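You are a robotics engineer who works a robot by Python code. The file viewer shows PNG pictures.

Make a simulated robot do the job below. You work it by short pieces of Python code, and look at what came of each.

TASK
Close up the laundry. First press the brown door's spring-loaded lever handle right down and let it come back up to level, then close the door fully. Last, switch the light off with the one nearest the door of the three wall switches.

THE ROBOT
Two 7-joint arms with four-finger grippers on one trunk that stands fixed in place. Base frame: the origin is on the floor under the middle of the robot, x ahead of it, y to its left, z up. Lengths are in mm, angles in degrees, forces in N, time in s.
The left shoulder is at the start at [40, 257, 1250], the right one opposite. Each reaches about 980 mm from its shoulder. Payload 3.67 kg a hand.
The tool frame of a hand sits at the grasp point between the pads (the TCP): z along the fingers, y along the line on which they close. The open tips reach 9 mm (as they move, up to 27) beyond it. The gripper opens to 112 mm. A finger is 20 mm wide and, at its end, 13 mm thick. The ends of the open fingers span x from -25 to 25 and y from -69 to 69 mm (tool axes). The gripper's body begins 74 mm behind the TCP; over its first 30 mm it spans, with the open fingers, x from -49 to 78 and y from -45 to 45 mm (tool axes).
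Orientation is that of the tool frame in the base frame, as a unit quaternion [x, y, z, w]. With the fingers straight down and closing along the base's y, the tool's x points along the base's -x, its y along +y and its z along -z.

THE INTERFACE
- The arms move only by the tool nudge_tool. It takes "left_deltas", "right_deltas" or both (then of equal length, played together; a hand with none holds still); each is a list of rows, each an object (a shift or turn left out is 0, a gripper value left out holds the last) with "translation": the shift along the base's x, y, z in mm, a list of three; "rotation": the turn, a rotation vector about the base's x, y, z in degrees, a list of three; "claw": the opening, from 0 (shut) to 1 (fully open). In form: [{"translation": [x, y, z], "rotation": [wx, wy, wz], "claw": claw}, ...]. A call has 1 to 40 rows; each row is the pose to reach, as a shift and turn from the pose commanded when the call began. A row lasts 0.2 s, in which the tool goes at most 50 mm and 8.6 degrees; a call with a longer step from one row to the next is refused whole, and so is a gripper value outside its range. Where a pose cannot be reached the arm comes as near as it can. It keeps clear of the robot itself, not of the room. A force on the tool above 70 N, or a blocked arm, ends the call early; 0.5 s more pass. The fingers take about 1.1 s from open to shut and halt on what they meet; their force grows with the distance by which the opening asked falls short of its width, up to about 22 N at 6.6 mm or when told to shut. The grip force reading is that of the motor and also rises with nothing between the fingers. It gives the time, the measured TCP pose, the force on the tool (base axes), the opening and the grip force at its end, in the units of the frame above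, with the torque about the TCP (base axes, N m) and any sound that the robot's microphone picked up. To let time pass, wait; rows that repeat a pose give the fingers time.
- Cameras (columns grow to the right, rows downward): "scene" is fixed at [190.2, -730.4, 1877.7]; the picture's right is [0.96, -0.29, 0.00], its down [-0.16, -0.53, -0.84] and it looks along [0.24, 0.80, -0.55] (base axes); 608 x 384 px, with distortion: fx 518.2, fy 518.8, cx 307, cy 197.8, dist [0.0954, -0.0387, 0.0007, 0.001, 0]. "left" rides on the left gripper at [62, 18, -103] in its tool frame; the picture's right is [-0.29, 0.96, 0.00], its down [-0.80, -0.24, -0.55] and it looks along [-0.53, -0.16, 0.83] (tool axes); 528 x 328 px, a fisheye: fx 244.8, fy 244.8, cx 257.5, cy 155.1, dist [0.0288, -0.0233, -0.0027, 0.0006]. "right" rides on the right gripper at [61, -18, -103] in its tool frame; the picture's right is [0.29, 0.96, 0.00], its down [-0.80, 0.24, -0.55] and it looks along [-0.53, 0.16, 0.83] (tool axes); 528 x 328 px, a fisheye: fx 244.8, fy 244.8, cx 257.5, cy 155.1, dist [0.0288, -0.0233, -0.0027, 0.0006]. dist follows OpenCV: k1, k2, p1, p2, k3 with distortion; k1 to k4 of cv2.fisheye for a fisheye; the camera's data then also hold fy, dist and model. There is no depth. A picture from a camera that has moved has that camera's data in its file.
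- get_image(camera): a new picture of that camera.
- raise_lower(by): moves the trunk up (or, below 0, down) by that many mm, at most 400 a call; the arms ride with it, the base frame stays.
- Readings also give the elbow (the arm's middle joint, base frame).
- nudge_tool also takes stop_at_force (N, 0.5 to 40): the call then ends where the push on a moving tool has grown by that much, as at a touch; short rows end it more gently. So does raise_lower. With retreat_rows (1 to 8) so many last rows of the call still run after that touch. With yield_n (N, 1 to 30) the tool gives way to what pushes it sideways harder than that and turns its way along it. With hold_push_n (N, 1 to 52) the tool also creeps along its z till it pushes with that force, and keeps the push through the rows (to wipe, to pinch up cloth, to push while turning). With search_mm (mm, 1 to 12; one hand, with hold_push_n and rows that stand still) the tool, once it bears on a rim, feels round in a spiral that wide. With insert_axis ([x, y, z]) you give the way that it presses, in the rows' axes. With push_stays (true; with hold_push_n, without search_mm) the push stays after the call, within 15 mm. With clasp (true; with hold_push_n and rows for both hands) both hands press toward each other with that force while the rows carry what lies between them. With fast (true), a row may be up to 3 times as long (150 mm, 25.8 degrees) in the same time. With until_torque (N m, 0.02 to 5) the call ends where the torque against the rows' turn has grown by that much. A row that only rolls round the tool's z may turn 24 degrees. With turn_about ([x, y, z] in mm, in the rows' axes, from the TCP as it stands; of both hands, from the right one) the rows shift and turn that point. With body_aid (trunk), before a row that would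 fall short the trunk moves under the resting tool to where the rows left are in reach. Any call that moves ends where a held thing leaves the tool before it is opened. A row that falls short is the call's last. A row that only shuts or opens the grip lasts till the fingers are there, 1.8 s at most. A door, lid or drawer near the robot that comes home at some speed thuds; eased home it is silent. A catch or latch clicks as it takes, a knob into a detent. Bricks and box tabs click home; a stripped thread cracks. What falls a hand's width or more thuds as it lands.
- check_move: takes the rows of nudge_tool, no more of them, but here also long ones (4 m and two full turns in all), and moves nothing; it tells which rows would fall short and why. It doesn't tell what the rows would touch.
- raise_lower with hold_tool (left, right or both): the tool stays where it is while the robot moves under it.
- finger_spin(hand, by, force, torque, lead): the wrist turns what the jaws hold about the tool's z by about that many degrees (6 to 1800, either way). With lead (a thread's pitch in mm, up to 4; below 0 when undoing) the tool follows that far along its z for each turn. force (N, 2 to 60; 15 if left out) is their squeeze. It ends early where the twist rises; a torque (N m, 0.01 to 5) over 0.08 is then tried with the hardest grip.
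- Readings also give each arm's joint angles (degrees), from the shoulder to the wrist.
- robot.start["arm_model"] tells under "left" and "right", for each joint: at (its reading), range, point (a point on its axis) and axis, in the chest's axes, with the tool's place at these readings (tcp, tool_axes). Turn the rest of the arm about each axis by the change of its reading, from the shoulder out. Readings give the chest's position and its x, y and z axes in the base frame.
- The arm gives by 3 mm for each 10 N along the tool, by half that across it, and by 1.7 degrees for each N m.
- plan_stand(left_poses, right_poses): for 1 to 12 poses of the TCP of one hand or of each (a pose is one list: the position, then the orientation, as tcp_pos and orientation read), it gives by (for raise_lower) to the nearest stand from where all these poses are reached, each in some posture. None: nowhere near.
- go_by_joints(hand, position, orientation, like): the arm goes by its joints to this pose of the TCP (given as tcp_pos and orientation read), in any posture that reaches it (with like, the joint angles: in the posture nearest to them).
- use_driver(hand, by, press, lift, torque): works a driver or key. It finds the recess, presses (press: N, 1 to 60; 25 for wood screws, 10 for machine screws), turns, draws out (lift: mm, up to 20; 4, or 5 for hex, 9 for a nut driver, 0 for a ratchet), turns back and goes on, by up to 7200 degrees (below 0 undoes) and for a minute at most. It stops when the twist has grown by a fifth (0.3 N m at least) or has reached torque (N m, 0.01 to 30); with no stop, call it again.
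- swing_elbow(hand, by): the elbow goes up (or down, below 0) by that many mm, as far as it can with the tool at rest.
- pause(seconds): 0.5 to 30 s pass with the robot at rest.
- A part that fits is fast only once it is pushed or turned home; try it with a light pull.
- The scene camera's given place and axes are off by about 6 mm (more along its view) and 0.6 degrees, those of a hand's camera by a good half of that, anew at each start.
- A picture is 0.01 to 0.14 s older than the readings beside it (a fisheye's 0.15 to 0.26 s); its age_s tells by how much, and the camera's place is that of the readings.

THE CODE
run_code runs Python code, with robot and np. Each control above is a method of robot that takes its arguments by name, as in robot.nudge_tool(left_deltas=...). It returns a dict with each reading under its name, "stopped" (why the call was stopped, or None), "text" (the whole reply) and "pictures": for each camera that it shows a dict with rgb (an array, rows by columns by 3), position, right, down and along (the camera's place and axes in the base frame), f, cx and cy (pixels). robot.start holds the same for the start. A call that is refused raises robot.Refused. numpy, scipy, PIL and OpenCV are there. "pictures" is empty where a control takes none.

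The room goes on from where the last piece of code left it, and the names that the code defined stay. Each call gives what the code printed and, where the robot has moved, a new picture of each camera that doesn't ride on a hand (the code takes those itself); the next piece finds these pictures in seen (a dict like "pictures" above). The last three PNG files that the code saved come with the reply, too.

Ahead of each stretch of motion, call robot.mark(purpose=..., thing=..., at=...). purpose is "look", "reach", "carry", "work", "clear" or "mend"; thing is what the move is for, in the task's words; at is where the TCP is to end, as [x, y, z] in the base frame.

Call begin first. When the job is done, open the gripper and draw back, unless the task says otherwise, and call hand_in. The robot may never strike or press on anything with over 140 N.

Request:
begin()

```text
The code runs in /workdir/runs/start0.
time: 0.0
left_tcp_pos: [351.9, 469.8, 1382.5]
left_orientation: [0.0, 1.0, -0.001, -0.001]
left_contact_force: [0.1, -0.2, 0.0]
left_moment: [0.02, -0.01, 0.0]
left_opening: 111.9
left_grip_force: 0.0
left_joint angles: [24.4, 125.7, 5.2, 104.0, 131.9, -109.5, 15.2]
left_elbow: [-16.7, 539.4, 1453.8]
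right_tcp_pos: [508.5, 9.0, 1366.4]
right_orientation: [0.0, 1.0, 0.0, 0.001]
right_contact_force: [0.6, 0.3, -0.7]
right_moment: [0.02, 0.02, 0.02]
right_opening: 112.3
right_grip_force: 0.0
right_joint angles: [116.6, 15.2, -76.3, 76.3, -68.0, 114.6, -110.9]
right_elbow: [349.3, -318.6, 1414.7]
trunk travel left (down, up): [-372.0, 142.0]
chest position: [5.2, 1.6, 1248.9]
chest axes: [[1.0, 0.0004, -0.0035], [-0.0004, 1.0, -0.0018], [0.0035, 0.0018, 1.0]]
at 0 s; pictures: scene
```

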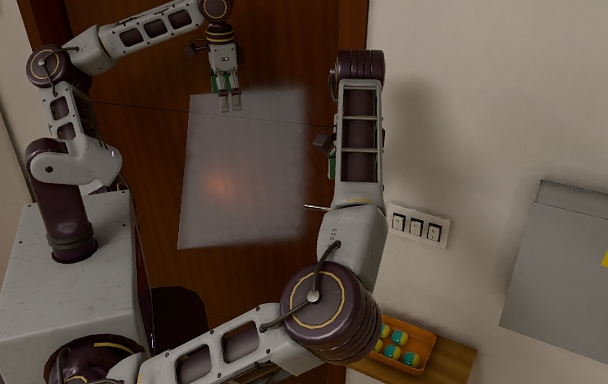

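```python
from PIL import Image
import cv2
print(robot.start.keys())
print(robot.start['arm_model'])
P0={}
for c in ['scene','left','right']:
    r=robot.get_image(camera=c)
    p=r['pictures'][c]; P0[c]=p
    print(c,{k:v for k,v in p.items() if k!='rgb'})
    Image.fromarray(p['rgb']).resize((p['rgb'].shape[1]*2,p['rgb'].shape[0]*2),Image.LANCZOS).save(c+'0.png')
```

```text
dict_keys(['stopped', 'text', 'time', 'left_tcp_pos', 'left_orientation', 'left_contact_force', 'left_moment', 'left_opening', 'left_grip_force', 'left_joint angles', 'left_elbow', 'right_tcp_pos', 'right_orientation', 'right_contact_force', 'right_moment', 'right_opening', 'right_grip_force', 'right_joint angles', 'right_elbow', 'trunk travel left (down, up)', 'chest position', 'chest axes', 'pictures', 'arm_model'])
{'left': {'at': [24.41, 125.66, 5.16, 104.0, 131.95, -109.47, 15.22], 'range': [[-66.0, 170.0], [-23.0, 147.0], [-147.0, 147.0], [2.0, 144.0], [-164.0, 164.0], [-115.0, 115.0], [-172.0, 172.0]], 'point': [[35.6, 178.8, 1.4], [35.6, 254.3, 1.5], [10.0, 339.8, 57.5], [-21.4, 537.8, 203.9], [93.8, 531.1, 267.6], [340.5, 463.7, 359.5], [340.8, 463.9, 304.5]], 'axis': [[0.0, -1.0, -0.0018], [0.9092, -0.0008, 0.4164], [0.2427, -0.8116, -0.5315], [0.4188, 0.5818, -0.6972], [-0.9078, 0.248, -0.3383], [-0.2622, -0.965, -0.0041], [-0.0062, -0.0025, 1.0]], 'slides': [False, False, False, False, False, False, False], 'tcp': [341.8, 464.3, 138.0], 'tool_axes': [[-1.0, -0.0004, -0.0062], [-0.0004, 1.0, 0.0025], [0.0062, 0.0025, -1.0]]}, 'right': {'at': [116.55, 15.17, -76.29, 76.3, -68.02, 114.63, -110.86], 'range': [[-66.0, 170.0], [-23.0, 147.0], [-147.0, 147.0], [2.0, 144.0], [-164.0, 164.0], [-115.0, 115.0], [-172.0, 172.0]], 'point': [[35.6, -183.4, 0.7], [35.6, -258.8, 0.6], [126.4, -286.5,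 46.3], [342.4, -320.8, 163.7], [409.6, -227.7, 228.7], [496.8, 2.7, 343.2], [497.1, 2.9, 288.2]], 'axis': [[0.0, -1.0, -0.0018], [0.4502, 0.0016, -0.8929], [0.8618, -0.2625, 0.434], [-0.4927, -0.2303, 0.8392], [0.321, 0.8482, 0.4213], [-0.9345, 0.356, -0.0049], [0.0063, 0.0029, -1.0]], 'slides': [False, False, False, False, False, False, False], 'tcp': [498.2, 3.3, 121.7], 'tool_axes': [[-1.0, -0.0001, -0.0063], [-0.0001, 1.0, 0.0029], [0.0063, 0.0029, -1.0]]}}
scene {'position': array([ 190.2, -730.4, 1877.7]), 'right': array([ 0.9565, -0.2917,  0.    ]), 'down': array([-0.1604, -0.5259, -0.8353]), 'along': array([ 0.2437,  0.7989, -0.5498]), 'f': 518.2, 'cx': 307.0, 'cy': 197.8, 'fy': 518.8, 'dist': array([ 0.0954, -0.0387,  0.0007,  0.001 ,  0.    ]), 'model': 'radial', 'age_s': 0.086}
left {'position': array([ 289.7,  488.8, 1484.5]), 'right': array([ 0.288 ,  0.9576, -0.001 ]), 'down': array([ 0.7977, -0.2394,  0.5534]), 'along': array([ 0.5298, -0.1602, -0.8328]), 'f': 244.8, 'cx': 257.5, 'cy': 155.1, 'fy': 244.8, 'dist': array([ 0.0288, -0.0233, -0.0027,  0.0006]), 'model': 'fisheye', 'age_s': 0.161}
right {'position': array([ 446.6,   -9.1, 1470.9]), 'right': array([-0.2881,  0.9577, -0.002 ]), 'down': array([0.7974, 0.241 , 0.5531]), 'along': array([ 0.5302,  0.1577, -0.833 ]), 'f': 244.8, 'cx': 257.5, 'cy': 155.1, 'fy': 244.8, 'dist': array([ 0.0288, -0.0233, -0.0027,  0.0006]), 'model': 'fisheye', 'age_s': 0.203}
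at 0 s; pictures: scene0.png, left0.png, right0.png
```

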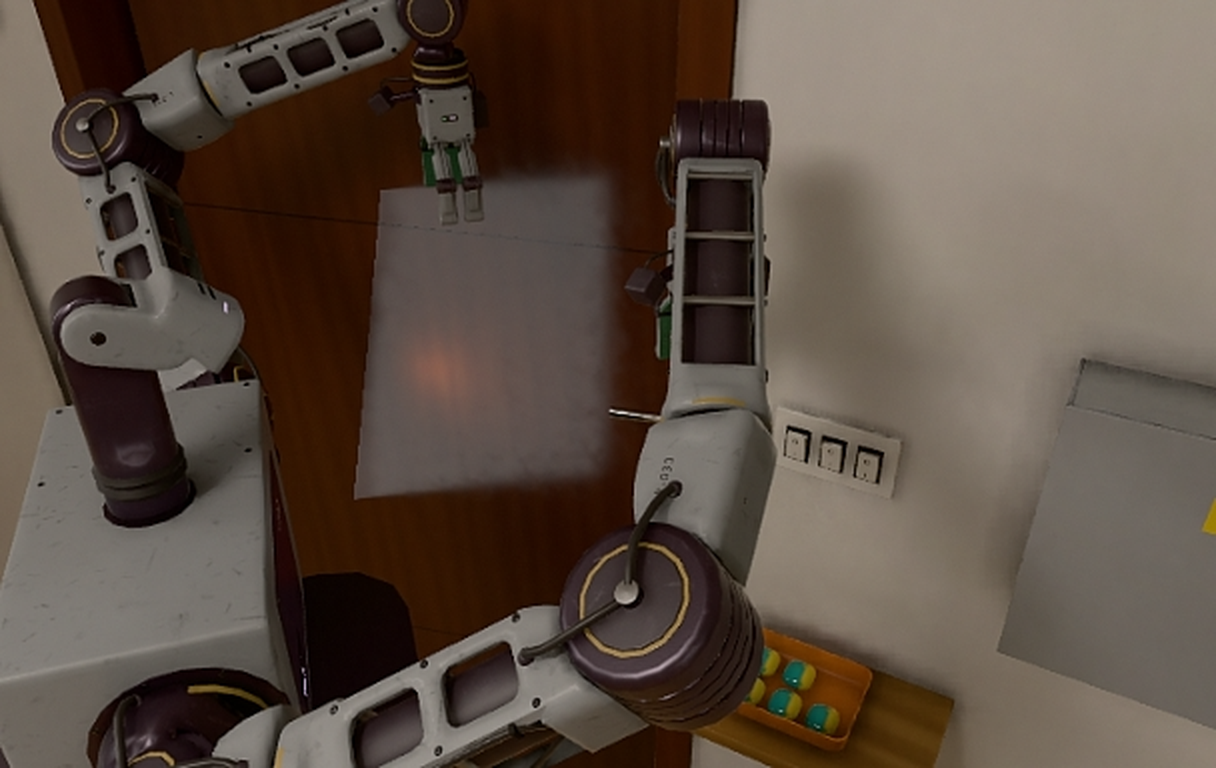

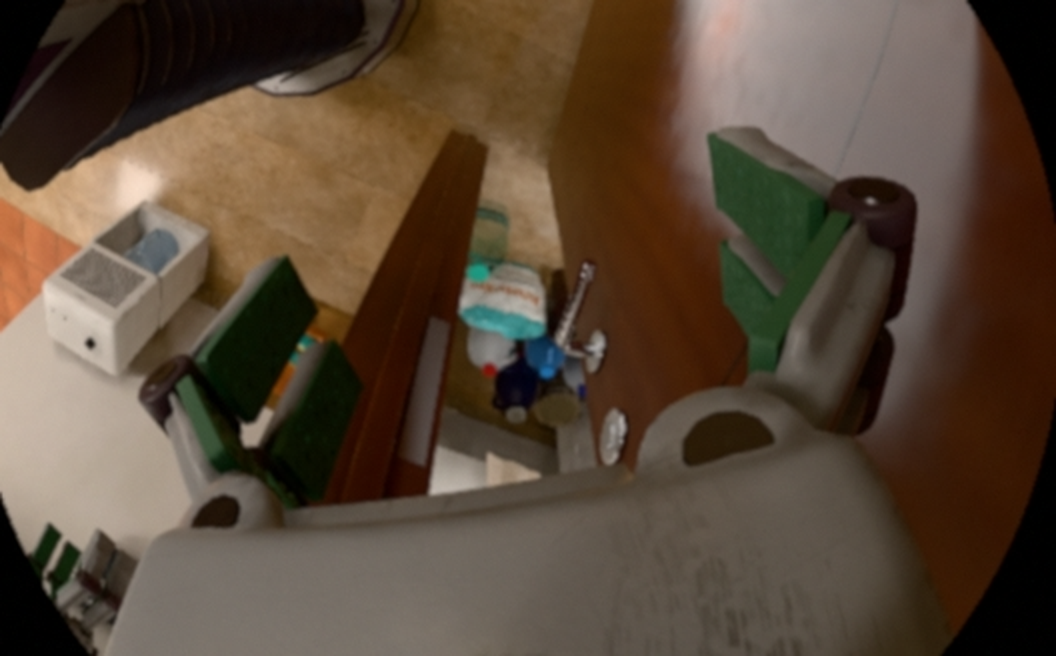

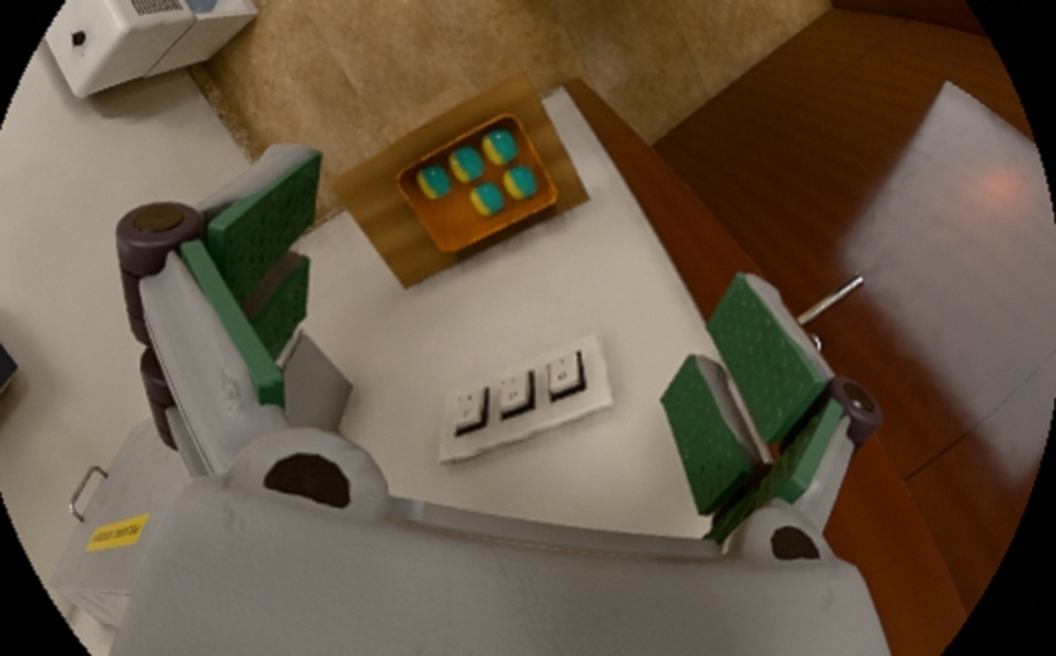

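```python
from scipy.spatial.transform import Rotation as Rot
np.set_printoptions(precision=2,suppress=True)
def KD(p): return np.array([[p['f'],0,p['cx']],[0,p.get('fy',p['f']),p['cy']],[0,0,1.]]),np.array(p['dist'],float)
def ray(p,u,v):
    K,D=KD(p); x=np.array([[[u,v]]],float)
    n=(cv2.fisheye.undistortPoints(x,K,D) if p['model']=='fisheye' else cv2.undistortPoints(x,K,D))[0,0]
    d=n[0]*np.array(p['right'])+n[1]*np.array(p['down'])+np.array(p['along'])
    return np.array(p['position'],float),d/np.linalg.norm(d)
def proj(p,X):
    X=np.atleast_2d(np.array(X,float))-p['position']
    c=np.stack([X@p['right'],X@p['down'],X@p['along']],1)
    K,D=KD(p)
    if p['model']=='fisheye':
        r=np.hypot(c[:,0],c[:,1]); th=np.arctan2(r,c[:,2])
        td=th*(1+D[0]*th**2+D[1]*th**4+D[2]*th**6+D[3]*th**8)
        return np.stack([K[0,0]*td*c[:,0]/r+K[0,2],K[1,1]*td*c[:,1]/r+K[1,2]],1)
    return cv2.projectPoints(c,np.zeros(3),np.zeros(3),K,D)[0][:,0]
def tri(*rs):
    A=np.zeros((3,3));b=np.zeros(3)
    for o,d in rs:
        M=np.eye(3)-np.outer(d,d);A+=M;b+=M@o
    X=np.linalg.solve(A,b)
    return X,[round(float(np.linalg.norm(np.cross(X-o,d))),1) for o,d in rs]
def onplane(r,n,c):
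    o,d=r;n=np.array(n,float);return o+d*(c-o@n)/(d@n)
def crop(p,box,s,name,gain=1.0,grid=10):
    from PIL import ImageDraw
    a=p['rgb'].astype(float)/255
    a=(np.clip(a,0,1)**(1/gain)*255).astype(np.uint8)
    im=Image.fromarray(a).crop(box).resize(((box[2]-box[0])*s,(box[3]-box[1])*s),Image.BICUBIC)
    d=ImageDraw.Draw(im)
    if grid:
        for u in range((box[0]//grid+1)*grid,box[2],grid):
            x=(u-box[0]+.5)*s; d.line([x,0,x,8],fill='yellow'); d.text((x+2,8),str(u),fill='yellow')
        for v in range((box[1]//grid+1)*grid,box[3],grid):
            y=(v-box[1]+.5)*s; d.line([0,y,8,y],fill='yellow'); d.text((10,y-5),str(v),fill='yellow')
            for u in range((box[0]//grid+1)*grid,box[2],grid):
                x=(u-box[0]+.5)*s; d.ellipse([x-1,y-1,x+1,y+1],fill='cyan')
    im.save(name)
crop(P0['scene'],(290,180,460,270),7,'a.png',1.4)
crop(P0['left'],(190,50,340,260),5,'b.png',1.6)
crop(P0['right'],(210,0,528,250),4,'c.png',1.5)
```

```text
at 0 s; pictures: a.png, b.png, c.png
```

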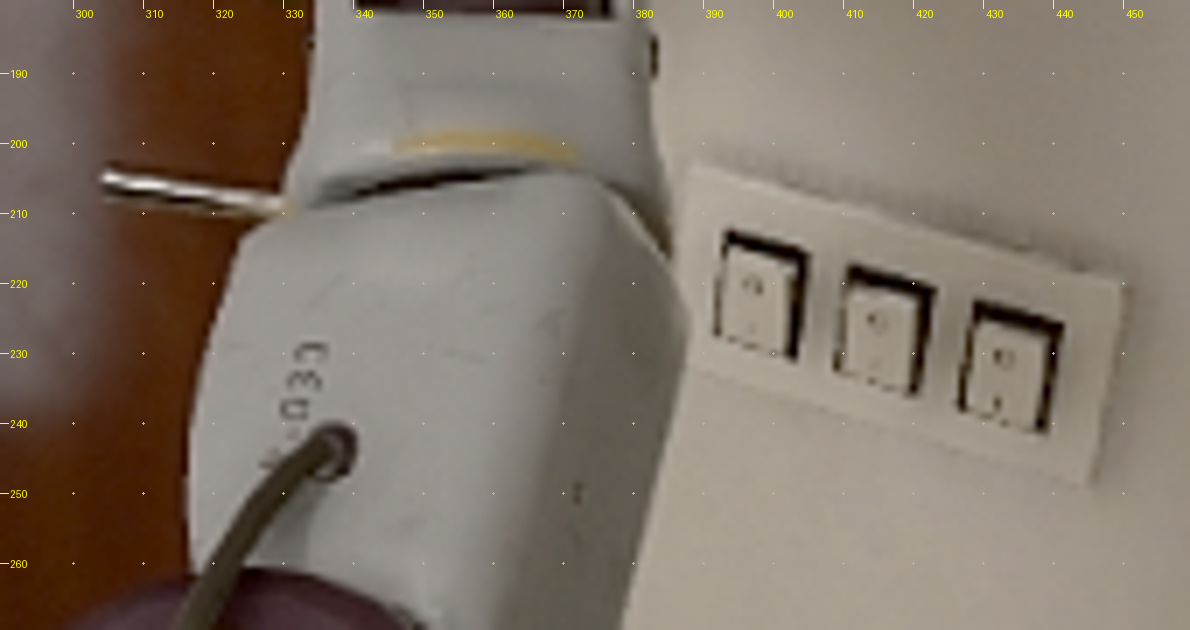

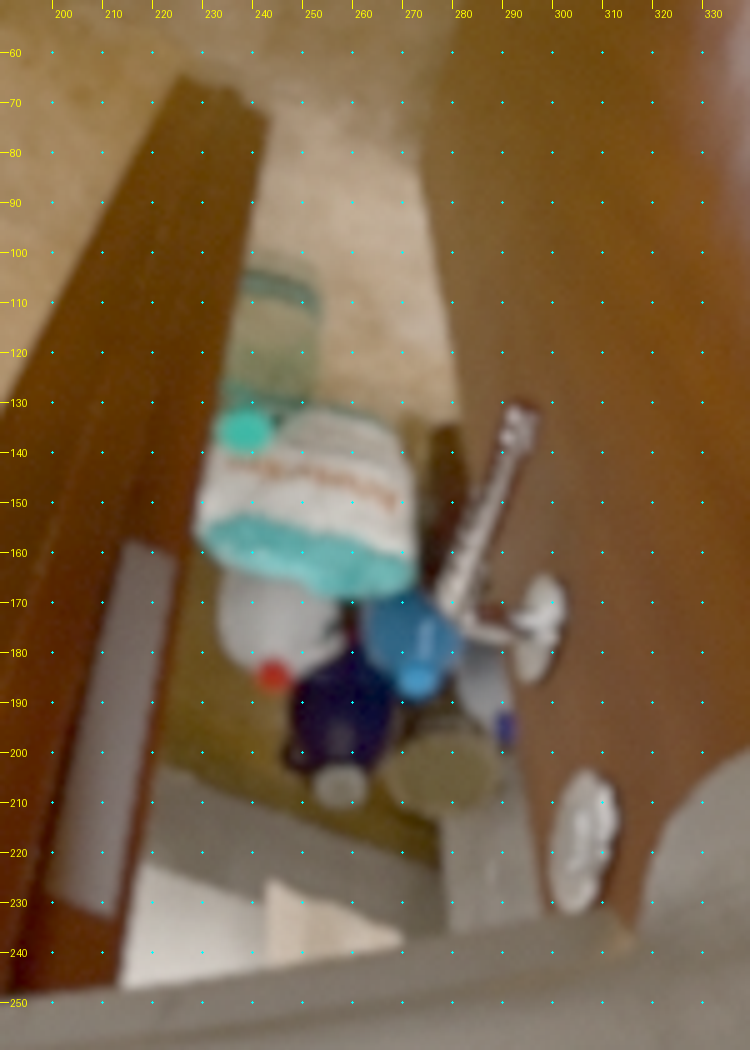

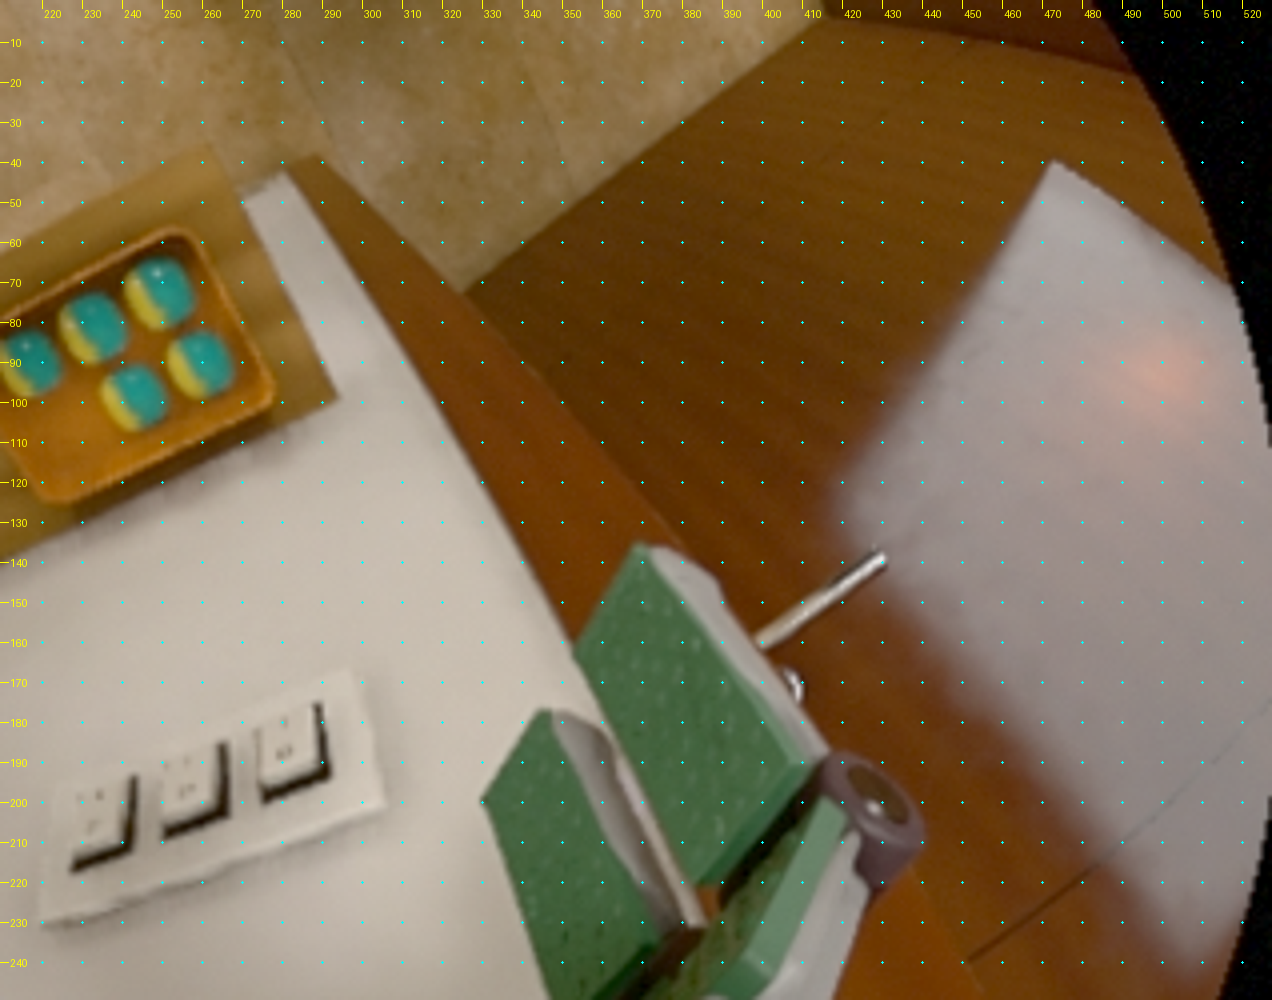

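```python
S,L,R=P0['scene'],P0['left'],P0['right']
print('tip',tri(ray(S,304,205),ray(L,294,131),ray(R,430.5,139)))
print('tip SL',tri(ray(S,304,205),ray(L,294,131)))
print('tip LR',tri(ray(R,430.5,139),ray(L,294,131)))
for n,s,r in [('TL',(388.5,203),(305.5,200.5)),('TR',(450,220),(220,230)),('BR',(445.5,248.5),(222,196)),('sw1 TL',(393,212.5),(292,193.5)),('sw1 TR',(405,215.5),(275,200)),('sw1 O',(397,220),(280.5,187)),('sw3 TR',(441.5,225.5),(227.5,217.5)),('sw1 BL',(391.5,227.5),(289,175))]:
    print(n,tri(ray(S,*s),ray(R,*r)))
print('floor R')
for uv in [(280,42),(289,38),(326,72),(370,38),(416,4),(98,35),(125,80),(150,118),(170,105)]:
    print(uv,onplane(ray(R,*uv),[0,0,1],0))
print('floor L')
for uv in [(226,64),(236,67),(244,73),(273,80),(281,52),(296,2)]:
    print(uv,onplane(ray(L,*uv),[0,0,1],0))
print('glass',tri(ray(S,178,249),ray(R,473,39.5)))
```

```text
tip (array([ 558.5 ,  493.55, 1007.74]), [4.8, 3.2, 6.6])
tip SL (array([ 553.49,  493.01, 1011.56]), [0.7, 0.7])
tip LR (array([ 562.26,  493.98, 1002.3 ]), [3.9, 3.9])
TL (array([ 630.98,  108.33, 1253.07]), [1.6, 1.6])
TR (array([ 726.42,   18.53, 1248.85]), [0.2, 0.2])
BR (array([ 725.09,   13.48, 1178.85]), [0.9, 0.9])
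sw1 TL (array([ 637.35,   94.64, 1236.5 ]), [2.3, 2.3])
sw1 TR (array([ 656.95,   78.06, 1235.08]), [1.4, 1.4])
sw1 O (array([ 641.13,   80.99, 1224.69]), [1.7, 1.7])
sw3 TR (array([ 713.64,   25.43, 1232.98]), [0.5, 0.5])
sw1 BL (array([ 638.69,   95.65, 1195.29]), [2.6, 2.6])
floor R
(280, 42) [587.09 167.01   0.  ]
(289, 38) [547.37 209.33   0.  ]
(326, 72) [669.09 497.38   0.  ]
(370, 38) [358.18 681.39   0.  ]
(416, 4) [ -8.03 899.7    0.  ]
(98, 35) [  781.46 -1001.57     0.  ]
(125, 80) [1061.88 -752.73    0.  ]
(150, 118) [1302.19 -539.57    0.  ]
(170, 105) [1167.76 -404.37    0.  ]
floor L
(226, 64) [543.   211.36   0.  ]
(236, 67) [580.05 263.35   0.  ]
(244, 73) [631.28 298.09   0.  ]
(273, 80) [726.02 456.48   0.  ]
(281, 52) [567.87 549.89   0.  ]
(296, 2) [297.13 713.42   0.  ]
glass (array([174.83, 778.18, 712.96]), [1.7, 1.7])
at 0 s; pictures: none, as the robot has not moved
```

```python
for uv in [(294,133),(279,174),(286,154),(293,177),(297,175),(298.5,164),(295,186)]:
    print(uv,onplane(ray(L,*uv),[0,0,1],1009))
for uv in [(305,205),(329,209)]: print('S',onplane(ray(S,*uv),[0,0,1],1011))
for uv in [(430,139),(399,160),(407,171)]: print('R',onplane(ray(R,*uv),[0,0,1],1005))
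nd=np.array([0.511,0.859,0]); td=np.array([-0.859,0.511,0])
for uv in [(273,80),(281,52),(296,2)]: print(onplane(ray(L,*uv),[0,0,1],8)@nd)
for uv in [(326,72),(370,38),(416,4)]: print(onplane(ray(R,*uv),[0,0,1],8)@nd)
for uv in [(297,175),(306,218),(273,80),(282,135),(298,232)]: print(uv,onplane(ray(L,*uv),nd,762))
print(np.array([556,493,1009])@nd)
def frame(z,x):
    z=np.array(z,float);z/=np.linalg.norm(z);x=np.array(x,float);x-=z*(x@z);x/=np.linalg.norm(x)
    return Rot.from_matrix(np.stack([x,np.cross(z,x),z],1))
Rg=frame(nd,td)
st=robot.start
p0=np.array(st['left_tcp_pos']);R0=Rot.from_quat(st['left_orientation'])
g=np.array([556,493,1009.])-td*45
rv=(Rg*R0.inv()).as_rotvec(degrees=True)
rows=[dict(translation=list(g-nd*100-p0),rotation=list(rv)),dict(translation=list(g-p0),rotation=list(rv))]
print(rv,robot.check_move(left_deltas=rows)['text'])
```

```text
(294, 133) [ 559.08  491.89 1009.  ]
(279, 174) [ 661.11  432.04 1009.  ]
(286, 154) [ 608.37  461.95 1009.  ]
(293, 177) [ 680.75  463.48 1009.  ]
(297, 175) [ 677.48  474.44 1009.  ]
(298.5, 164) [ 645.29  484.62 1009.  ]
(295, 186) [ 711.63  462.41 1009.  ]
S [ 557.3   493.45 1011.  ]
S [ 618.85  452.78 1011.  ]
R [ 565.96  492.31 1005.  ]
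R [ 651.64  434.5  1005.  ]
R [ 675.    484.44 1005.  ]
762.0652685303095
761.4875642219936
763.6052391113426
766.1689886698363
765.3650696408594
765.7546171454909
(297, 175) [694.73 473.8  987.85]
(306, 218) [ 692.95  474.85 1138.96]
(273, 80) [723.53 456.67   8.5 ]
(282, 135) [736.76 448.79 687.69]
(298, 232) [ 735.11  449.78 1138.8 ]
707.603
[ 87.73 -24.22 -24.17] left hand would fall short: row 1, 2 (row 1: joint 1, 2, 6 at its end (1 is at the shoulder); short by 18.0 mm and 4.0 degrees; another posture of the arm reaches the last pose; with body_aid the robot looks for a place from which the rows are in reach)
at 0 s; pictures: scene
```

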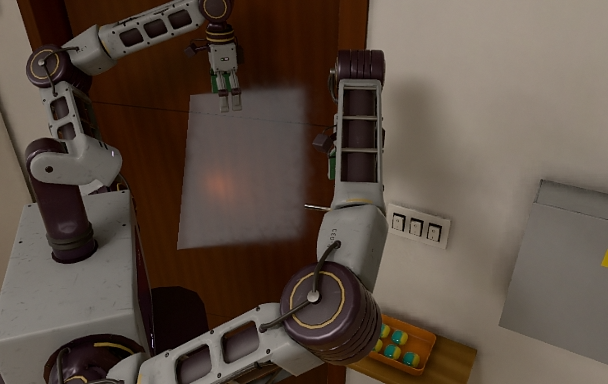

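```python
from scipy.optimize import least_squares
AM=robot.start['arm_model']
CP=np.array(st['chest position']);CA=np.array(st['chest axes']).T
def fk(hand,q,dz=0):
    m=AM[hand];Rr=np.eye(3);t=np.zeros(3);pts=[]
    for i in range(7):
        a=np.array(m['axis'][i]);a=a/np.linalg.norm(a);p=np.array(m['point'][i])
        pts.append(Rr@p+t)
        Ri=Rot.from_rotvec(a*np.radians(q[i]-m['at'][i])).as_matrix()
        t=Rr@(p-Ri@p)+t;Rr=Rr@Ri
    tcp=Rr@np.array(m['tcp'])+t;Rt=Rr@np.array(m['tool_axes']).T
    o=CP+[0,0,dz]
    return CA@tcp+o,Rot.from_matrix(CA@Rt),np.array(pts)@CA.T+o
def ik(hand,p,Rt,q0,dz=0,w=0.002):
    rg=np.array(AM[hand]['range']);q0=np.clip(q0,rg[:,0]+.01,rg[:,1]-.01)
    def f(q):
        a,b,_=fk(hand,q,dz)
        return np.r_[a-p,(b*Rt.inv()).as_rotvec(degrees=True)*4,w*(q-q0)]
    s=least_squares(f,q0,bounds=(rg[:,0],rg[:,1]),max_nfev=80)
    return s.x,np.linalg.norm(s.fun[:6])
print(fk('left',st['left_joint angles']))
rng=np.random.default_rng(0)
rg=np.array(AM['left']['range'])
for name,Rt in [('x to hinge',frame(nd,td)),('x to jamb',frame(nd,-td))]:
    print(name)
    sols=[]
    for k in range(30):
        q,e=ik('left',g,Rt,rng.uniform(rg[:,0],rg[:,1]))
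        if e<1: sols.append(q)
    for q in sorted(sols,key=lambda q:q[1]): print(q.round(0),fk('left',q)[2][3].round(0))
```

```text
(array([ 347.2 ,  466.36, 1385.16]), Rotation.from_matrix(array([[-1., -0.,  0.],
                            [-0.,  1.,  0.],
                            [-0.,  0., -1.]])), array([[  40.73,  180.42, 1249.85],
       [  40.7 ,  255.92, 1249.82],
       [  15.25,  341.46, 1305.81],
       [ -15.76,  539.6 , 1452.11],
       [  99.64,  533.  , 1515.46],
       [ 346.65,  465.77, 1606.66],
       [ 346.76,  465.97, 1551.66]]))
x to hinge
[  8. -23.  19. 106. -94. -38. -26.] [119. 128. 930.]
[  8. -23.  19. 106. -94. -38. -26.] [119. 128. 930.]
[  8. -21.  17. 106. -92. -40. -26.] [115. 140. 925.]
[  7. -19.  16. 106. -91. -41. -26.] [113. 150. 921.]
[  5.  -8.   9. 106. -83. -51. -26.] [101. 210. 905.]
[  4.  -5.   6. 106. -81. -54. -25.] [ 98. 228. 903.]
[  4.  -0.   3. 106. 103.  58. 156.] [ 96. 257. 901.]
[  5.  18.  -8. 106. -65. -73. -18.] [ 99. 358. 917.]
[ 104.   47. -144.  106. -164.  108. -133.] [ 295.  498. 1288.]
[ 104.   47. -144.  106. -164.  108. -133.] [ 295.  498. 1288.]
[  87.   56. -121.  106.    0. -110.   34.] [ 257.  533. 1223.]
[  44.   59.  -69.  106.  -24. -105.   13.] [ 194.  541. 1108.]
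[ -66.  147.   20.  107.   31. -102.   60.] [ 328.  438. 1344.]
x to jamb
[  8. -23.  19. 107.  86.  38. -26.] [119. 128. 930.]
[  8. -23.  19. 106. -94. -38. 154.] [119. 128. 930.]
[  8. -23.  19. 106. -94. -38. 154.] [119. 128. 930.]
[  8. -23.  19. 107.  86.  38. -26.] [119. 128. 930.]
[  8. -23.  19. 107.  86.  38. -26.] [119. 128. 930.]
[  6. -16.  14. 106.  92.  44. -26.] [108. 167. 915.]
[  4.  -2.   5. 106. 102.  56. -24.] [ 97. 245. 901.]
[  6.  24. -13. 106. -61. -79. 164.] [105. 394. 931.]
[  8.  31. -19. 106. -56. -84. 168.] [114. 430. 952.]
[ 11.  37. -25. 106. 129.  89.  -9.] [125. 459. 974.]
[ 12.  38. -26. 106. -50. -90. 172.] [127. 464. 978.]
[ 12.  38. -26. 106. -50. -90. 172.] [127. 464. 978.]
[ 12.  38. -26. 106. -50. -90. 172.] [127. 464. 978.]
[ 105.   47. -144.  107. -164.  108.   47.] [ 295.  498. 1288.]
[ 105.   47. -144.  107. -164.  108.   47.] [ 295.  498. 1288.]
[ 105.   47. -144.  107. -164.  108.   47.] [ 295.  498. 1288.]
[ 25.  52. -46. 106. 144. 100.   3.] [ 162.  518. 1047.]
[ 44.  59. -69. 106. 156. 105.  12.] [ 193.  540. 1107.]
[  76.   59. -107.  106.   -7. -109. -153.] [ 239.  542. 1190.]
[ 50.  60. -76. 106. 159. 106.  15.] [ 202.  543. 1124.]
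[ 55.  60. -83. 106. 162. 107.  18.] [ 210.  545. 1138.]
[ -66.  147.   20.  107. -149.  102.   60.] [ 328.  438. 1344.]
at 0 s; pictures: none, as the robot has not moved
```

```python
q0=np.array(st['left_joint angles'])
nw=np.array([0.70,0.713,0]);nw/=np.linalg.norm(nw)
for pitch in [0,20,35]:
    z=nd*np.cos(np.radians(pitch))+np.array([0,0,-1])*np.sin(np.radians(pitch))
    Rt=frame(z,td); pre=g-z*100
    q1,e=ik('left',pre,Rt,np.array([0,25,-10,110,-55,-73,-18.]),w=0.02)
    print('pitch',pitch,q1,e)
    rv=(Rt*R0.inv()).as_rotvec(degrees=True)
    print(robot.check_move(left_deltas=[dict(translation=list(pre-p0),rotation=list(rv)),dict(translation=list(g-p0),rotation=list(rv))])['text'])
    for s in np.linspace(0,1,9):
        a,b,pts=fk('left',q0+(q1-q0)*s)
        print(round(s,2),a.round(0),'door gap',round(763-a@nd),b.as_matrix()[:,2],'elbow',pts[3].round(0),'wrist',pts[5].round(0))
```

```text
pitch 0 [  0.86  18.11 -19.42 114.53 -70.21 -85.48 -18.32] 0.0027755145532956005
left hand would fall short: row 1, 2 (row 1: joint 1, 2, 6 at its end (1 is at the shoulder); short by 18.0 mm and 4.0 degrees; another posture of the arm reaches the last pose; with body_aid the robot looks for a place from which the rows are in reach)
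0.0 [ 347.  466. 1385.] door gap 185 [ 0.  0. -1.] elbow [ -16.  540. 1452.] wrist [ 347.  466. 1607.]
0.12 [ 405.  546. 1299.] door gap 87 [ 0.05  0.18 -0.98] elbow [  22.  581. 1387.] wrist [ 393.  507. 1517.]
0.25 [ 455.  600. 1211.] door gap 15 [ 0.1   0.35 -0.93] elbow [  54.  603. 1311.] wrist [ 432.  522. 1417.]
0.38 [ 498.  625. 1128.] door gap -28 [ 0.17  0.51 -0.84] elbow [  80.  606. 1229.] wrist [ 460.  512. 1314.]
0.5 [ 532.  620. 1057.] door gap -42 [ 0.26  0.64 -0.72] elbow [  97.  589. 1147.] wrist [ 475.  478. 1217.]
0.62 [ 556.  587. 1006.] door gap -26 [ 0.35  0.74 -0.57] elbow [ 104.  552. 1069.] wrist [ 478.  423. 1133.]
0.75 [568. 531. 979.] door gap 17 [ 0.44  0.8  -0.4 ] elbow [ 102.  499. 1002.] wrist [ 469.  353. 1067.]
0.88 [564. 460. 981.] door gap 79 [ 0.5   0.84 -0.2 ] elbow [ 92. 432. 948.] wrist [ 452.  274. 1025.]
1.0 [ 544.  384. 1009.] door gap 155 [ 0.51  0.86 -0.  ] elbow [ 76. 355. 913.] wrist [ 430.  194. 1009.]
pitch 20 [  7.71  13.57 -13.02 121.98 -50.55 -94.82 -35.8 ] 0.004606078044155262
every row is in reach
0.0 [ 347.  466. 1385.] door gap 185 [ 0.  0. -1.] elbow [ -16.  540. 1452.] wrist [ 347.  466. 1607.]
0.12 [ 398.  531. 1303.] door gap 104 [ 0.05  0.14 -0.99] elbow [  21.  582. 1384.] wrist [ 388.  500. 1522.]
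0.25 [ 447.  569. 1220.] door gap 46 [ 0.11  0.27 -0.96] elbow [  55.  604. 1305.] wrist [ 423.  509. 1432.]
0.38 [ 492.  580. 1144.] door gap 13 [ 0.19  0.39 -0.9 ] elbow [  84.  605. 1222.] wrist [ 449.  494. 1343.]
0.5 [ 529.  567. 1081.] door gap 5 [ 0.29  0.49 -0.82] elbow [ 106.  585. 1139.] wrist [ 465.  457. 1263.]
0.62 [ 557.  533. 1038.] door gap 20 [ 0.39  0.58 -0.72] elbow [ 120.  544. 1062.] wrist [ 471.  405. 1197.]
0.75 [ 571.  487. 1018.] door gap 53 [ 0.47  0.65 -0.6 ] elbow [127. 486. 996.] wrist [ 468.  342. 1150.]
0.88 [ 568.  436. 1020.] door gap 98 [ 0.5   0.73 -0.47] elbow [125. 413. 945.] wrist [ 457.  275. 1124.]
1.0 [ 547.  389. 1043.] door gap 149 [ 0.48  0.81 -0.34] elbow [118. 331. 914.] wrist [ 440.  210. 1119.]
pitch 35 [  16.62   11.62   -6.99  121.9   -37.08 -106.18  -45.08] 0.007101414176152887
every row is in reach
0.0 [ 347.  466. 1385.] door gap 185 [ 0.  0. -1.] elbow [ -16.  540. 1452.] wrist [ 347.  466. 1607.]
0.12 [ 391.  524. 1313.] door gap 113 [ 0.05  0.12 -0.99] elbow [  18.  582. 1382.] wrist [ 380.  498. 1533.]
0.25 [ 436.  558. 1240.] door gap 61 [ 0.11  0.23 -0.97] elbow [  53.  604. 1304.] wrist [ 412.  508. 1455.]
0.38 [ 481.  567. 1174.] door gap 30 [ 0.19  0.32 -0.93] elbow [  86.  605. 1222.] wrist [ 438.  495. 1379.]
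0.5 [ 520.  555. 1120.] door gap 21 [ 0.28  0.41 -0.87] elbow [ 116.  583. 1141.] wrist [ 458.  464. 1312.]
0.62 [ 550.  525. 1081.] door gap 31 [ 0.36  0.49 -0.8 ] elbow [ 140.  541. 1067.] wrist [ 470.  417. 1257.]
0.75 [ 568.  485. 1060.] door gap 56 [ 0.42  0.56 -0.72] elbow [ 157.  481. 1004.] wrist [ 474.  362. 1218.]
0.88 [ 569.  441. 1056.] door gap 93 [ 0.44  0.63 -0.64] elbow [167. 407. 957.] wrist [ 470.  302. 1197.]
1.0 [ 553.  400. 1066.] door gap 137 [ 0.42  0.7  -0.57] elbow [170. 323. 928.] wrist [ 460.  244. 1193.]
at 0 s; pictures: scene
```

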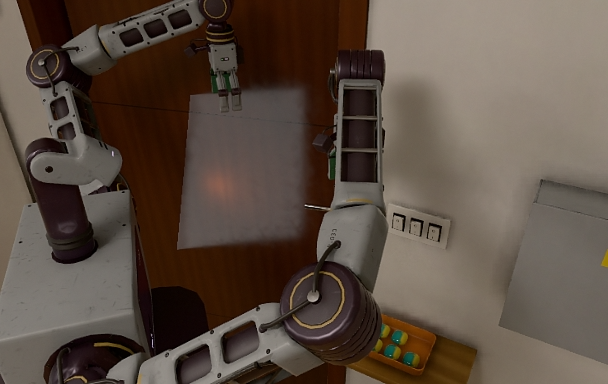

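```python
H=np.array([-8,900,0.])
piv=np.array([661,432,1009.])
def about(p,Rt,c,axis,ang):
    Q=Rot.from_rotvec(np.array(axis,float)/np.linalg.norm(axis)*np.radians(ang))
    return c+Q.apply(p-c),Q*Rt
def mkrows(poses,p0,R0):
    out=[]
    for ps in poses:
        d=dict(translation=[float(v) for v in ps[0]-p0],rotation=[float(v) for v in (ps[1]*R0.inv()).as_rotvec(degrees=True)])
        if len(ps)>2 and ps[2] is not None: d['claw']=float(ps[2])
        out.append(d)
    return out
for pitch in [5,10,15,20,30]:
  for yaw in [0,12]:
    z=nd*np.cos(np.radians(pitch))+np.array([0,0,-1])*np.sin(np.radians(pitch))
    Rt=frame(z,td)*Rot.from_rotvec([0,-np.radians(yaw),0]); z=Rt.as_matrix()[:,2]; pre=g-z*100
    dn=about(g,Rt,piv,nd,-50); cl=about(g,Rt,H,[0,0,1],-15)
    poses=[(pre,Rt),(g,Rt),dn,(g,Rt),cl,(cl[0]-cl[1].as_matrix()[:,2]*90,cl[1])]
    r=robot.check_move(left_deltas=mkrows(poses,p0,R0))
    print(pitch,yaw,z,dn[0],r['text'])
print(r.keys())
```

```text
5 0 [ 0.51  0.86 -0.09] [618.12 456.04 950.44] left hand would fall short: row 3, 4, 5, 6 (row 3: joint 1, 2 at its end (1 is at the shoulder); short by 38.0 mm and 31.0 degrees; another posture of the arm reaches the last pose; with body_aid the robot looks for a place from which the rows are in reach)
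5 12 [ 0.68  0.73 -0.09] [618.12 456.04 950.44] left hand would fall short: row 3, 4, 6 (row 3: joint 1, 2 at its end (1 is at the shoulder); short by 34.0 mm and 28.0 degrees; the last pose is in reach with the trunk moved by 50.0 mm; with body_aid the robot looks for a place from which the rows are in reach)
10 0 [ 0.5   0.85 -0.17] [618.12 456.04 950.44] left hand would fall short: row 3, 4, 6 (row 3: joint 1, 2 at its end (1 is at the shoulder); short by 20.0 mm and 15.0 degrees; another posture of the arm reaches the last pose; with body_aid the robot looks for a place from which the rows are in reach)
10 12 [ 0.67  0.72 -0.17] [618.12 456.04 950.44] left hand would fall short: row 3, 4, 6 (row 3: joint 1, 2 at its end (1 is at the shoulder); short by 23.0 mm and 18.0 degrees; the last pose is in reach with the trunk moved by 50.0 mm; with body_aid the robot looks for a place from which the rows are in reach)
15 0 [ 0.49  0.83 -0.26] [618.12 456.04 950.44] left hand would fall short: row 3, 6 (row 3: joint 1, 2 at its end (1 is at the shoulder); short by 5.0 mm and 3.0 degrees; the last pose is in reach with the trunk moved by 50.0 mm; with body_aid the robot looks for a place from which the rows are in reach)
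15 12 [ 0.66  0.71 -0.25] [618.12 456.04 950.44] left hand would fall short: row 3, 4, 6 (row 3: joint 1, 2 at its end (1 is at the shoulder); short by 13.0 mm and 10.0 degrees; the last pose is in reach with the trunk moved by 100.0 mm; with body_aid the robot looks for a place from which the rows are in reach)
20 0 [ 0.48  0.81 -0.34] [618.12 456.04 950.44] left hand would fall short: row 6 (row 6: joint 2, 4 at its end (1 is at the shoulder); short by 35.0 mm and 0.0 degrees; the last pose is in reach with the trunk moved by 50.0 mm; with body_aid the robot looks for a place from which the rows are in reach)
20 12 [ 0.65  0.68 -0.33] [618.12 456.04 950.44] left hand would fall short: row 3, 6 (row 3: joint 1, 2 at its end (1 is at the shoulder); short by 5.0 mm and 3.0 degrees; the last pose is in reach with the trunk moved by 100.0 mm; with body_aid the robot looks for a place from which the rows are in reach)
30 0 [ 0.44  0.74 -0.5 ] [618.12 456.04 950.44] left hand would fall short: row 6 (row 6: joint 4 at its end (1 is at the shoulder); short by 57.0 mm and 0.0 degrees; the last pose is in reach with the trunk moved by 100.0 mm; with body_aid the robot looks for a place from which the rows are in reach)
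30 12 [ 0.61  0.62 -0.49] [618.12 456.04 950.44] left hand would fall short: row 5, 6 (row 5: joint 4 at its end (1 is at the shoulder); short by 16.0 mm and 1.0 degrees; the last pose is in reach with the trunk moved by -350.0 mm; with body_aid the robot looks for a place from which the rows are in reach)
dict_keys(['stopped', 'text', 'left hand would fall short', 'pictures'])
at 0 s; pictures: scene
```

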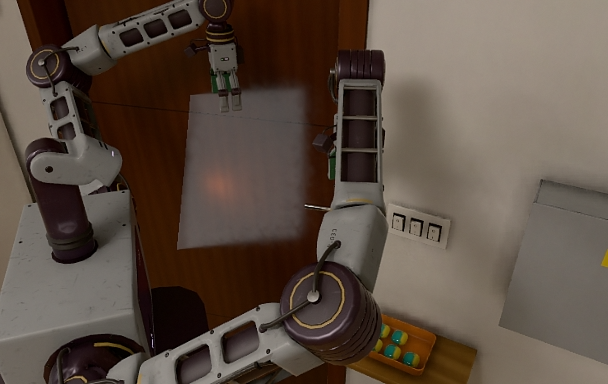

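```python
from scipy.spatial.transform import Slerp
def jac(hand,q):
    a,b,_=fk(hand,q);J=np.zeros((6,7))
    for i in range(7):
        d=np.zeros(7);d[i]=.01;a2,b2,_=fk(hand,q+d)
        J[:,i]=np.r_[a2-a,(b2*b.inv()).as_rotvec(degrees=True)*4]/.01
    return J,a,b
def follow(hand,q,poses,n=30):
    rg=np.array(AM[hand]['range']);q=np.array(q,float)
    for p,Rt in poses:
        a0,b0,_=fk(hand,q);sl=Slerp([0,1],Rot.concatenate([b0,Rt]))
        for s in np.linspace(0,1,n+1)[1:]:
            for it in range(2):
                J,a,b=jac(hand,q)
                e=np.r_[a0+(p-a0)*s-a,(sl(s)*b.inv()).as_rotvec(degrees=True)*4]
                dq=J.T@np.linalg.solve(J@J.T+1e-2*np.eye(6),e)
                bad=(q+dq<rg[:,0])|(q+dq>rg[:,1])
                if bad.any():
                    J[:,bad]=0;dq=J.T@np.linalg.solve(J@J.T+1e-2*np.eye(6),e)
                q=np.clip(q+dq,rg[:,0],rg[:,1])
    return q
def Rgrasp(pitch,yaw=0):
    z=nd*np.cos(np.radians(pitch))+np.array([0,0,-1])*np.sin(np.radians(pitch))
    return frame(z,td)*Rot.from_rotvec([0,-np.radians(yaw),0])
print('direct',follow('left',q0,[(g-Rgrasp(20).as_matrix()[:,2]*100,Rgrasp(20))]))
Rt=Rgrasp(10);pre=g-Rt.as_matrix()[:,2]*110
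for via in [(400,380,1250),(420,350,1200),(420,350,1120),(450,380,1100)]:
    qa=follow('left',q0,[(np.array(via,float),R0)])
    q1,e=ik('left',pre,Rt,np.array([0,15,-10,110,-60,-73,-18.]),w=0.02)
    print(via,qa.round(0),q1.round(0))
    for s in np.linspace(0,1,7):
        a,b,pts=fk('left',qa+(q1-qa)*s)
        print('  ',round(s,2),a.round(0),'door gap',round(763-a@nd),b.as_matrix()[:,2],'elbow',pts[3].round(0),'wrist',pts[5].round(0))
pr0=np.array(st['right_tcp_pos']);Rr0=Rot.from_quat(st['right_orientation'])
for pitch,yaw in [(0,0),(10,5),(15,0),(15,8),(20,10)]:
    Rt=Rgrasp(pitch,yaw); z=Rt.as_matrix()[:,2]; pre=g-z*100
    dn=about(g,Rt,piv,nd,-50); cl=about(g,Rt,H,[0,0,1],-15)
    poses=[(g-z*250,Rt),(pre,Rt),(g,Rt),dn,(g,Rt),cl,(cl[0]-cl[1].as_matrix()[:,2]*90,cl[1])]
    print('right',pitch,yaw,robot.check_move(right_deltas=mkrows(poses,pr0,Rr0))['text'])
    q=np.array(st['right_joint angles'])
    for ps in poses:
        q=follow('right',q,[ps],10);print('   ',q.round(0),fk('right',q)[2][3].round(0))
```

```text
direct [-51.18 146.98  24.85 121.99  50.9  -94.43  56.67]
(400, 380, 1250) [ 11. 125.   8. 119. 129. -89.  27.] [  2.  10. -14. 120. -65. -85. -30.]
   0.0 [ 400.  380. 1250.] door gap 232 [-0. -0. -1.] elbow [  34.  542. 1456.] wrist [ 401.  380. 1472.]
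   0.17 [ 462.  463. 1174.] door gap 130 [ 0.19  0.15 -0.97] elbow [  57.  594. 1351.] wrist [ 420.  428. 1389.]
   0.33 [ 516.  508. 1098.] door gap 63 [ 0.36  0.3  -0.88] elbow [  76.  607. 1233.] wrist [ 435.  441. 1293.]
   0.5 [ 556.  514. 1035.] door gap 37 [ 0.5   0.44 -0.74] elbow [  87.  579. 1117.] wrist [ 444.  416. 1200.]
   0.67 [575. 488. 999.] door gap 50 [ 0.59  0.58 -0.56] elbow [  92.  515. 1015.] wrist [ 445.  359. 1124.]
   0.83 [570. 438. 995.] door gap 96 [ 0.59  0.72 -0.37] elbow [ 89. 421. 941.] wrist [ 439.  279. 1077.]
   1.0 [ 539.  377. 1028.] door gap 164 [ 0.5   0.85 -0.17] elbow [ 81. 307. 903.] wrist [ 428.  189. 1067.]
(420, 350, 1200) [  1. 127.  11. 121. 128. -81.  31.] [  2.  10. -14. 120. -65. -85. -30.]
   0.0 [ 420.  350. 1200.] door gap 248 [-0. -0. -1.] elbow [  67.  534. 1466.] wrist [ 420.  350. 1422.]
   0.17 [ 474.  439. 1140.] door gap 144 [ 0.21  0.14 -0.97] elbow [  70.  591. 1358.] wrist [ 427.  409. 1354.]
   0.33 [ 520.  493. 1076.] door gap 74 [ 0.4   0.28 -0.87] elbow [  73.  607. 1238.] wrist [ 432.  431. 1269.]
   0.5 [ 554.  508. 1021.] door gap 43 [ 0.54  0.42 -0.73] elbow [  76.  582. 1119.] wrist [ 435.  415. 1183.]
   0.67 [570. 488. 990.] door gap 52 [ 0.61  0.57 -0.55] elbow [  79.  518. 1016.] wrist [ 436.  362. 1112.]
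   0.83 [566. 440. 991.] door gap 95 [ 0.6   0.71 -0.36] elbow [ 81. 423. 941.] wrist [ 433.  282. 1070.]
   1.0 [ 539.  377. 1028.] door gap 164 [ 0.5   0.85 -0.17] elbow [ 81. 307. 903.] wrist [ 428.  189. 1067.]
(420, 350, 1120) [ -4. 123.   8. 126. 119. -74.  35.] [  2.  10. -14. 120. -65. -85. -30.]
   0.0 [ 420.  350. 1120.] door gap 248 [-0. -0. -1.] elbow [  87.  550. 1440.] wrist [ 420.  350. 1342.]
   0.17 [ 473.  420. 1075.] door gap 160 [ 0.23  0.11 -0.97] elbow [  78.  597. 1334.] wrist [ 421.  395. 1289.]
   0.33 [ 520.  465. 1031.] door gap 98 [ 0.44  0.24 -0.86] elbow [  72.  606. 1218.] wrist [ 422.  411. 1223.]
   0.5 [553. 480. 997.] door gap 68 [ 0.59  0.39 -0.71] elbow [  69.  577. 1106.] wrist [ 423.  395. 1155.]
   0.67 [569. 468. 981.] door gap 71 [ 0.65  0.55 -0.53] elbow [  71.  512. 1009.] wrist [ 425.  347. 1098.]
   0.83 [565. 431. 990.] door gap 104 [ 0.62  0.7  -0.35] elbow [ 76. 419. 939.] wrist [ 427.  275. 1066.]
   1.0 [ 539.  377. 1028.] door gap 164 [ 0.5   0.85 -0.17] elbow [ 81. 307. 903.] wrist [ 428.  189. 1067.]
(450, 380, 1100) [-10. 122.   8. 120. 116. -72.  31.] [  2.  10. -14. 120. -65. -85. -30.]
   0.0 [ 450.  380. 1100.] door gap 207 [-0. -0. -1.] elbow [ 105.  552. 1430.] wrist [ 450.  380. 1322.]
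   0.17 [ 485.  455. 1048.] door gap 124 [ 0.2   0.14 -0.97] elbow [  84.  598. 1326.] wrist [ 440.  425. 1263.]
   0.33 [517. 497. 999.] door gap 72 [ 0.39  0.28 -0.88] elbow [  69.  606. 1213.] wrist [ 432.  436. 1194.]
   0.5 [544. 504. 964.] door gap 52 [ 0.53  0.42 -0.74] elbow [  62.  576. 1102.] wrist [ 427.  411. 1127.]
   0.67 [561. 481. 954.] door gap 63 [ 0.61  0.57 -0.55] elbow [  63.  511. 1007.] wrist [ 426.  355. 1077.]
   0.83 [561. 435. 975.] door gap 103 [ 0.6   0.71 -0.36] elbow [ 70. 418. 938.] wrist [ 427.  277. 1054.]
   1.0 [ 539.  377. 1028.] door gap 164 [ 0.5   0.85 -0.17] elbow [ 81. 307. 903.] wrist [ 428.  189. 1067.]
right 0 0 right hand would fall short: row 3, 4, 5 (row 3: the arm would meet the robot's body; short by 21.0 mm and 0.0 degrees; another posture of the arm reaches the last pose; with body_aid the robot looks for a place from which the rows are in reach)
    [  11.    3.  -52.  105. -158.   19. -100.] [ 129. -252.  908.]
    [  27.  -16.  -54.   73. -156.   11. -101.] [ 208. -137.  963.]
    [  49.  -22.  -67.   48. -164.    1.  -69.] [ 286.  -96. 1053.]
    [  48.  -22.  -69.   41. -164.   -6. -118.] [ 283.  -96. 1050.]
    [  52.  -23.  -78.   42.  -94.   -8. -129.] [ 290.  -91. 1063.]
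    [  62.   -1. -102.   94.  -34.  -56. -171.] [ 347. -219. 1078.]
    [  62.    7. -107.  110.  -36.  -66. -172.] [ 349. -268. 1079.]
right 10 5 right hand would fall short: row 3, 4, 5 (row 3: the arm would meet the robot's body; short by 17.0 mm and 0.0 degrees; another posture of the arm reaches the last pose; with body_aid the robot looks for a place from which the rows are in reach)
    [  -8.  -12.  -43.  115. -154.   41. -128.] [  18. -164.  910.]
    [  21.  -23.  -46.   77. -163.   28. -107.] [175. -98. 964.]
    [  50.  -23.  -64.   51. -164.   18.  -70.] [ 290.  -93. 1061.]
    [  34.  -23.  -45.   55. -164.   11. -149.] [ 235.  -99. 1001.]
    [  50.  -23.  -64.   51. -164.   18.  -71.] [ 289.  -93. 1060.]
    [ -10.  -23.  -43.   96. -164.   20. -129.] [  10. -100.  935.]
    [ -33.  -23.  -46.  113. -164.   20. -144.] [-109.  -98.  973.]
right 15 0 right hand would fall short: row 3, 4, 5 (row 3: joint 2, 7 at its end (1 is at the shoulder); short by 13.0 mm and 0.0 degrees; another posture of the arm reaches the last pose; with body_aid the robot looks for a place from which the rows are in reach)
    [  14.   -8.  -38.  112. -134.   73. -120.] [ 151. -191.  921.]
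    [  26.  -23.  -47.   78. -164.   37. -100.] [ 201. -100.  977.]
    [  80.  -23. -109.   46. -164.   10.    7.] [ 346.  -92. 1184.]
    [  46.  -23.  -62.   47. -164.   12. -124.] [ 277.  -94. 1044.]
    [  68.  -23.  -88.   44. -164.   15.  -36.] [ 329.  -91. 1132.]
    [  -2.  -20.  -43.   98. -164.   32. -119.] [  51. -115.  927.]
    [ -27.  -23.  -44.  115. -164.   34. -139.] [-83. -99. 959.]
right 15 8 right hand would fall short: row 1, 2, 3, 4, 5, 6, 7 (row 1: joint 5 at its end (1 is at the shoulder); short by 36.0 mm and 7.0 degrees; another posture of the arm reaches the last pose; with body_aid the robot looks for a place from which the rows are in reach)
    [ 130.   30. -102.  143. -162.   72.   20.] [ 290. -403. 1453.]
    [ 160.  -23. -147.   78. -163.   22.  116.] [ 176. -104. 1538.]
    [  35.  -23.  -62.   65. -163.   25.  -82.] [ 233.  -94. 1003.]
    [  28.  -23.  -40.   62. -163.   16. -158.] [ 211. -101.  983.]
    [  37.  -23.  -32.   46. -163.   30. -109.] [ 254. -104. 1014.]
    [ 108.  -23. -125.   95. -164.   65.   38.] [ 344.  -95. 1329.]
    [ 113.  -19. -122.  112. -163.   77.   40.] [ 346. -116. 1359.]
right 20 10 right hand would fall short: row 2, 3, 4, 5, 6 (row 2: joint 5 at its end (1 is at the shoulder); short by 125.0 mm and 0.0 degrees; another posture of the arm reaches the last pose; with body_aid the robot looks for a place from which the rows are in reach)
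    [ 139.   19. -105.  136. -152.   65.   26.] [ 273. -339. 1502.]
    [ 108.  -23. -124.   78. -164.   36.   27.] [ 345.  -95. 1327.]
    [  69.  -23.  -99.   48. -164.   26.  -25.] [ 330.  -90. 1136.]
    [  76.  -23. -115.   47. -164.   53.  -46.] [ 340.  -93. 1160.]
    [  45.  -23.  -55.   46. -164.   33.  -82.] [ 274.  -95. 1040.]
    [  98.  -17. -118.   95. -163.   67.   22.] [ 367. -126. 1283.]
    [ 102.  -13. -114.  111. -162.   78.   24.] [ 371. -149. 1309.]
at 0 s; pictures: scene
```

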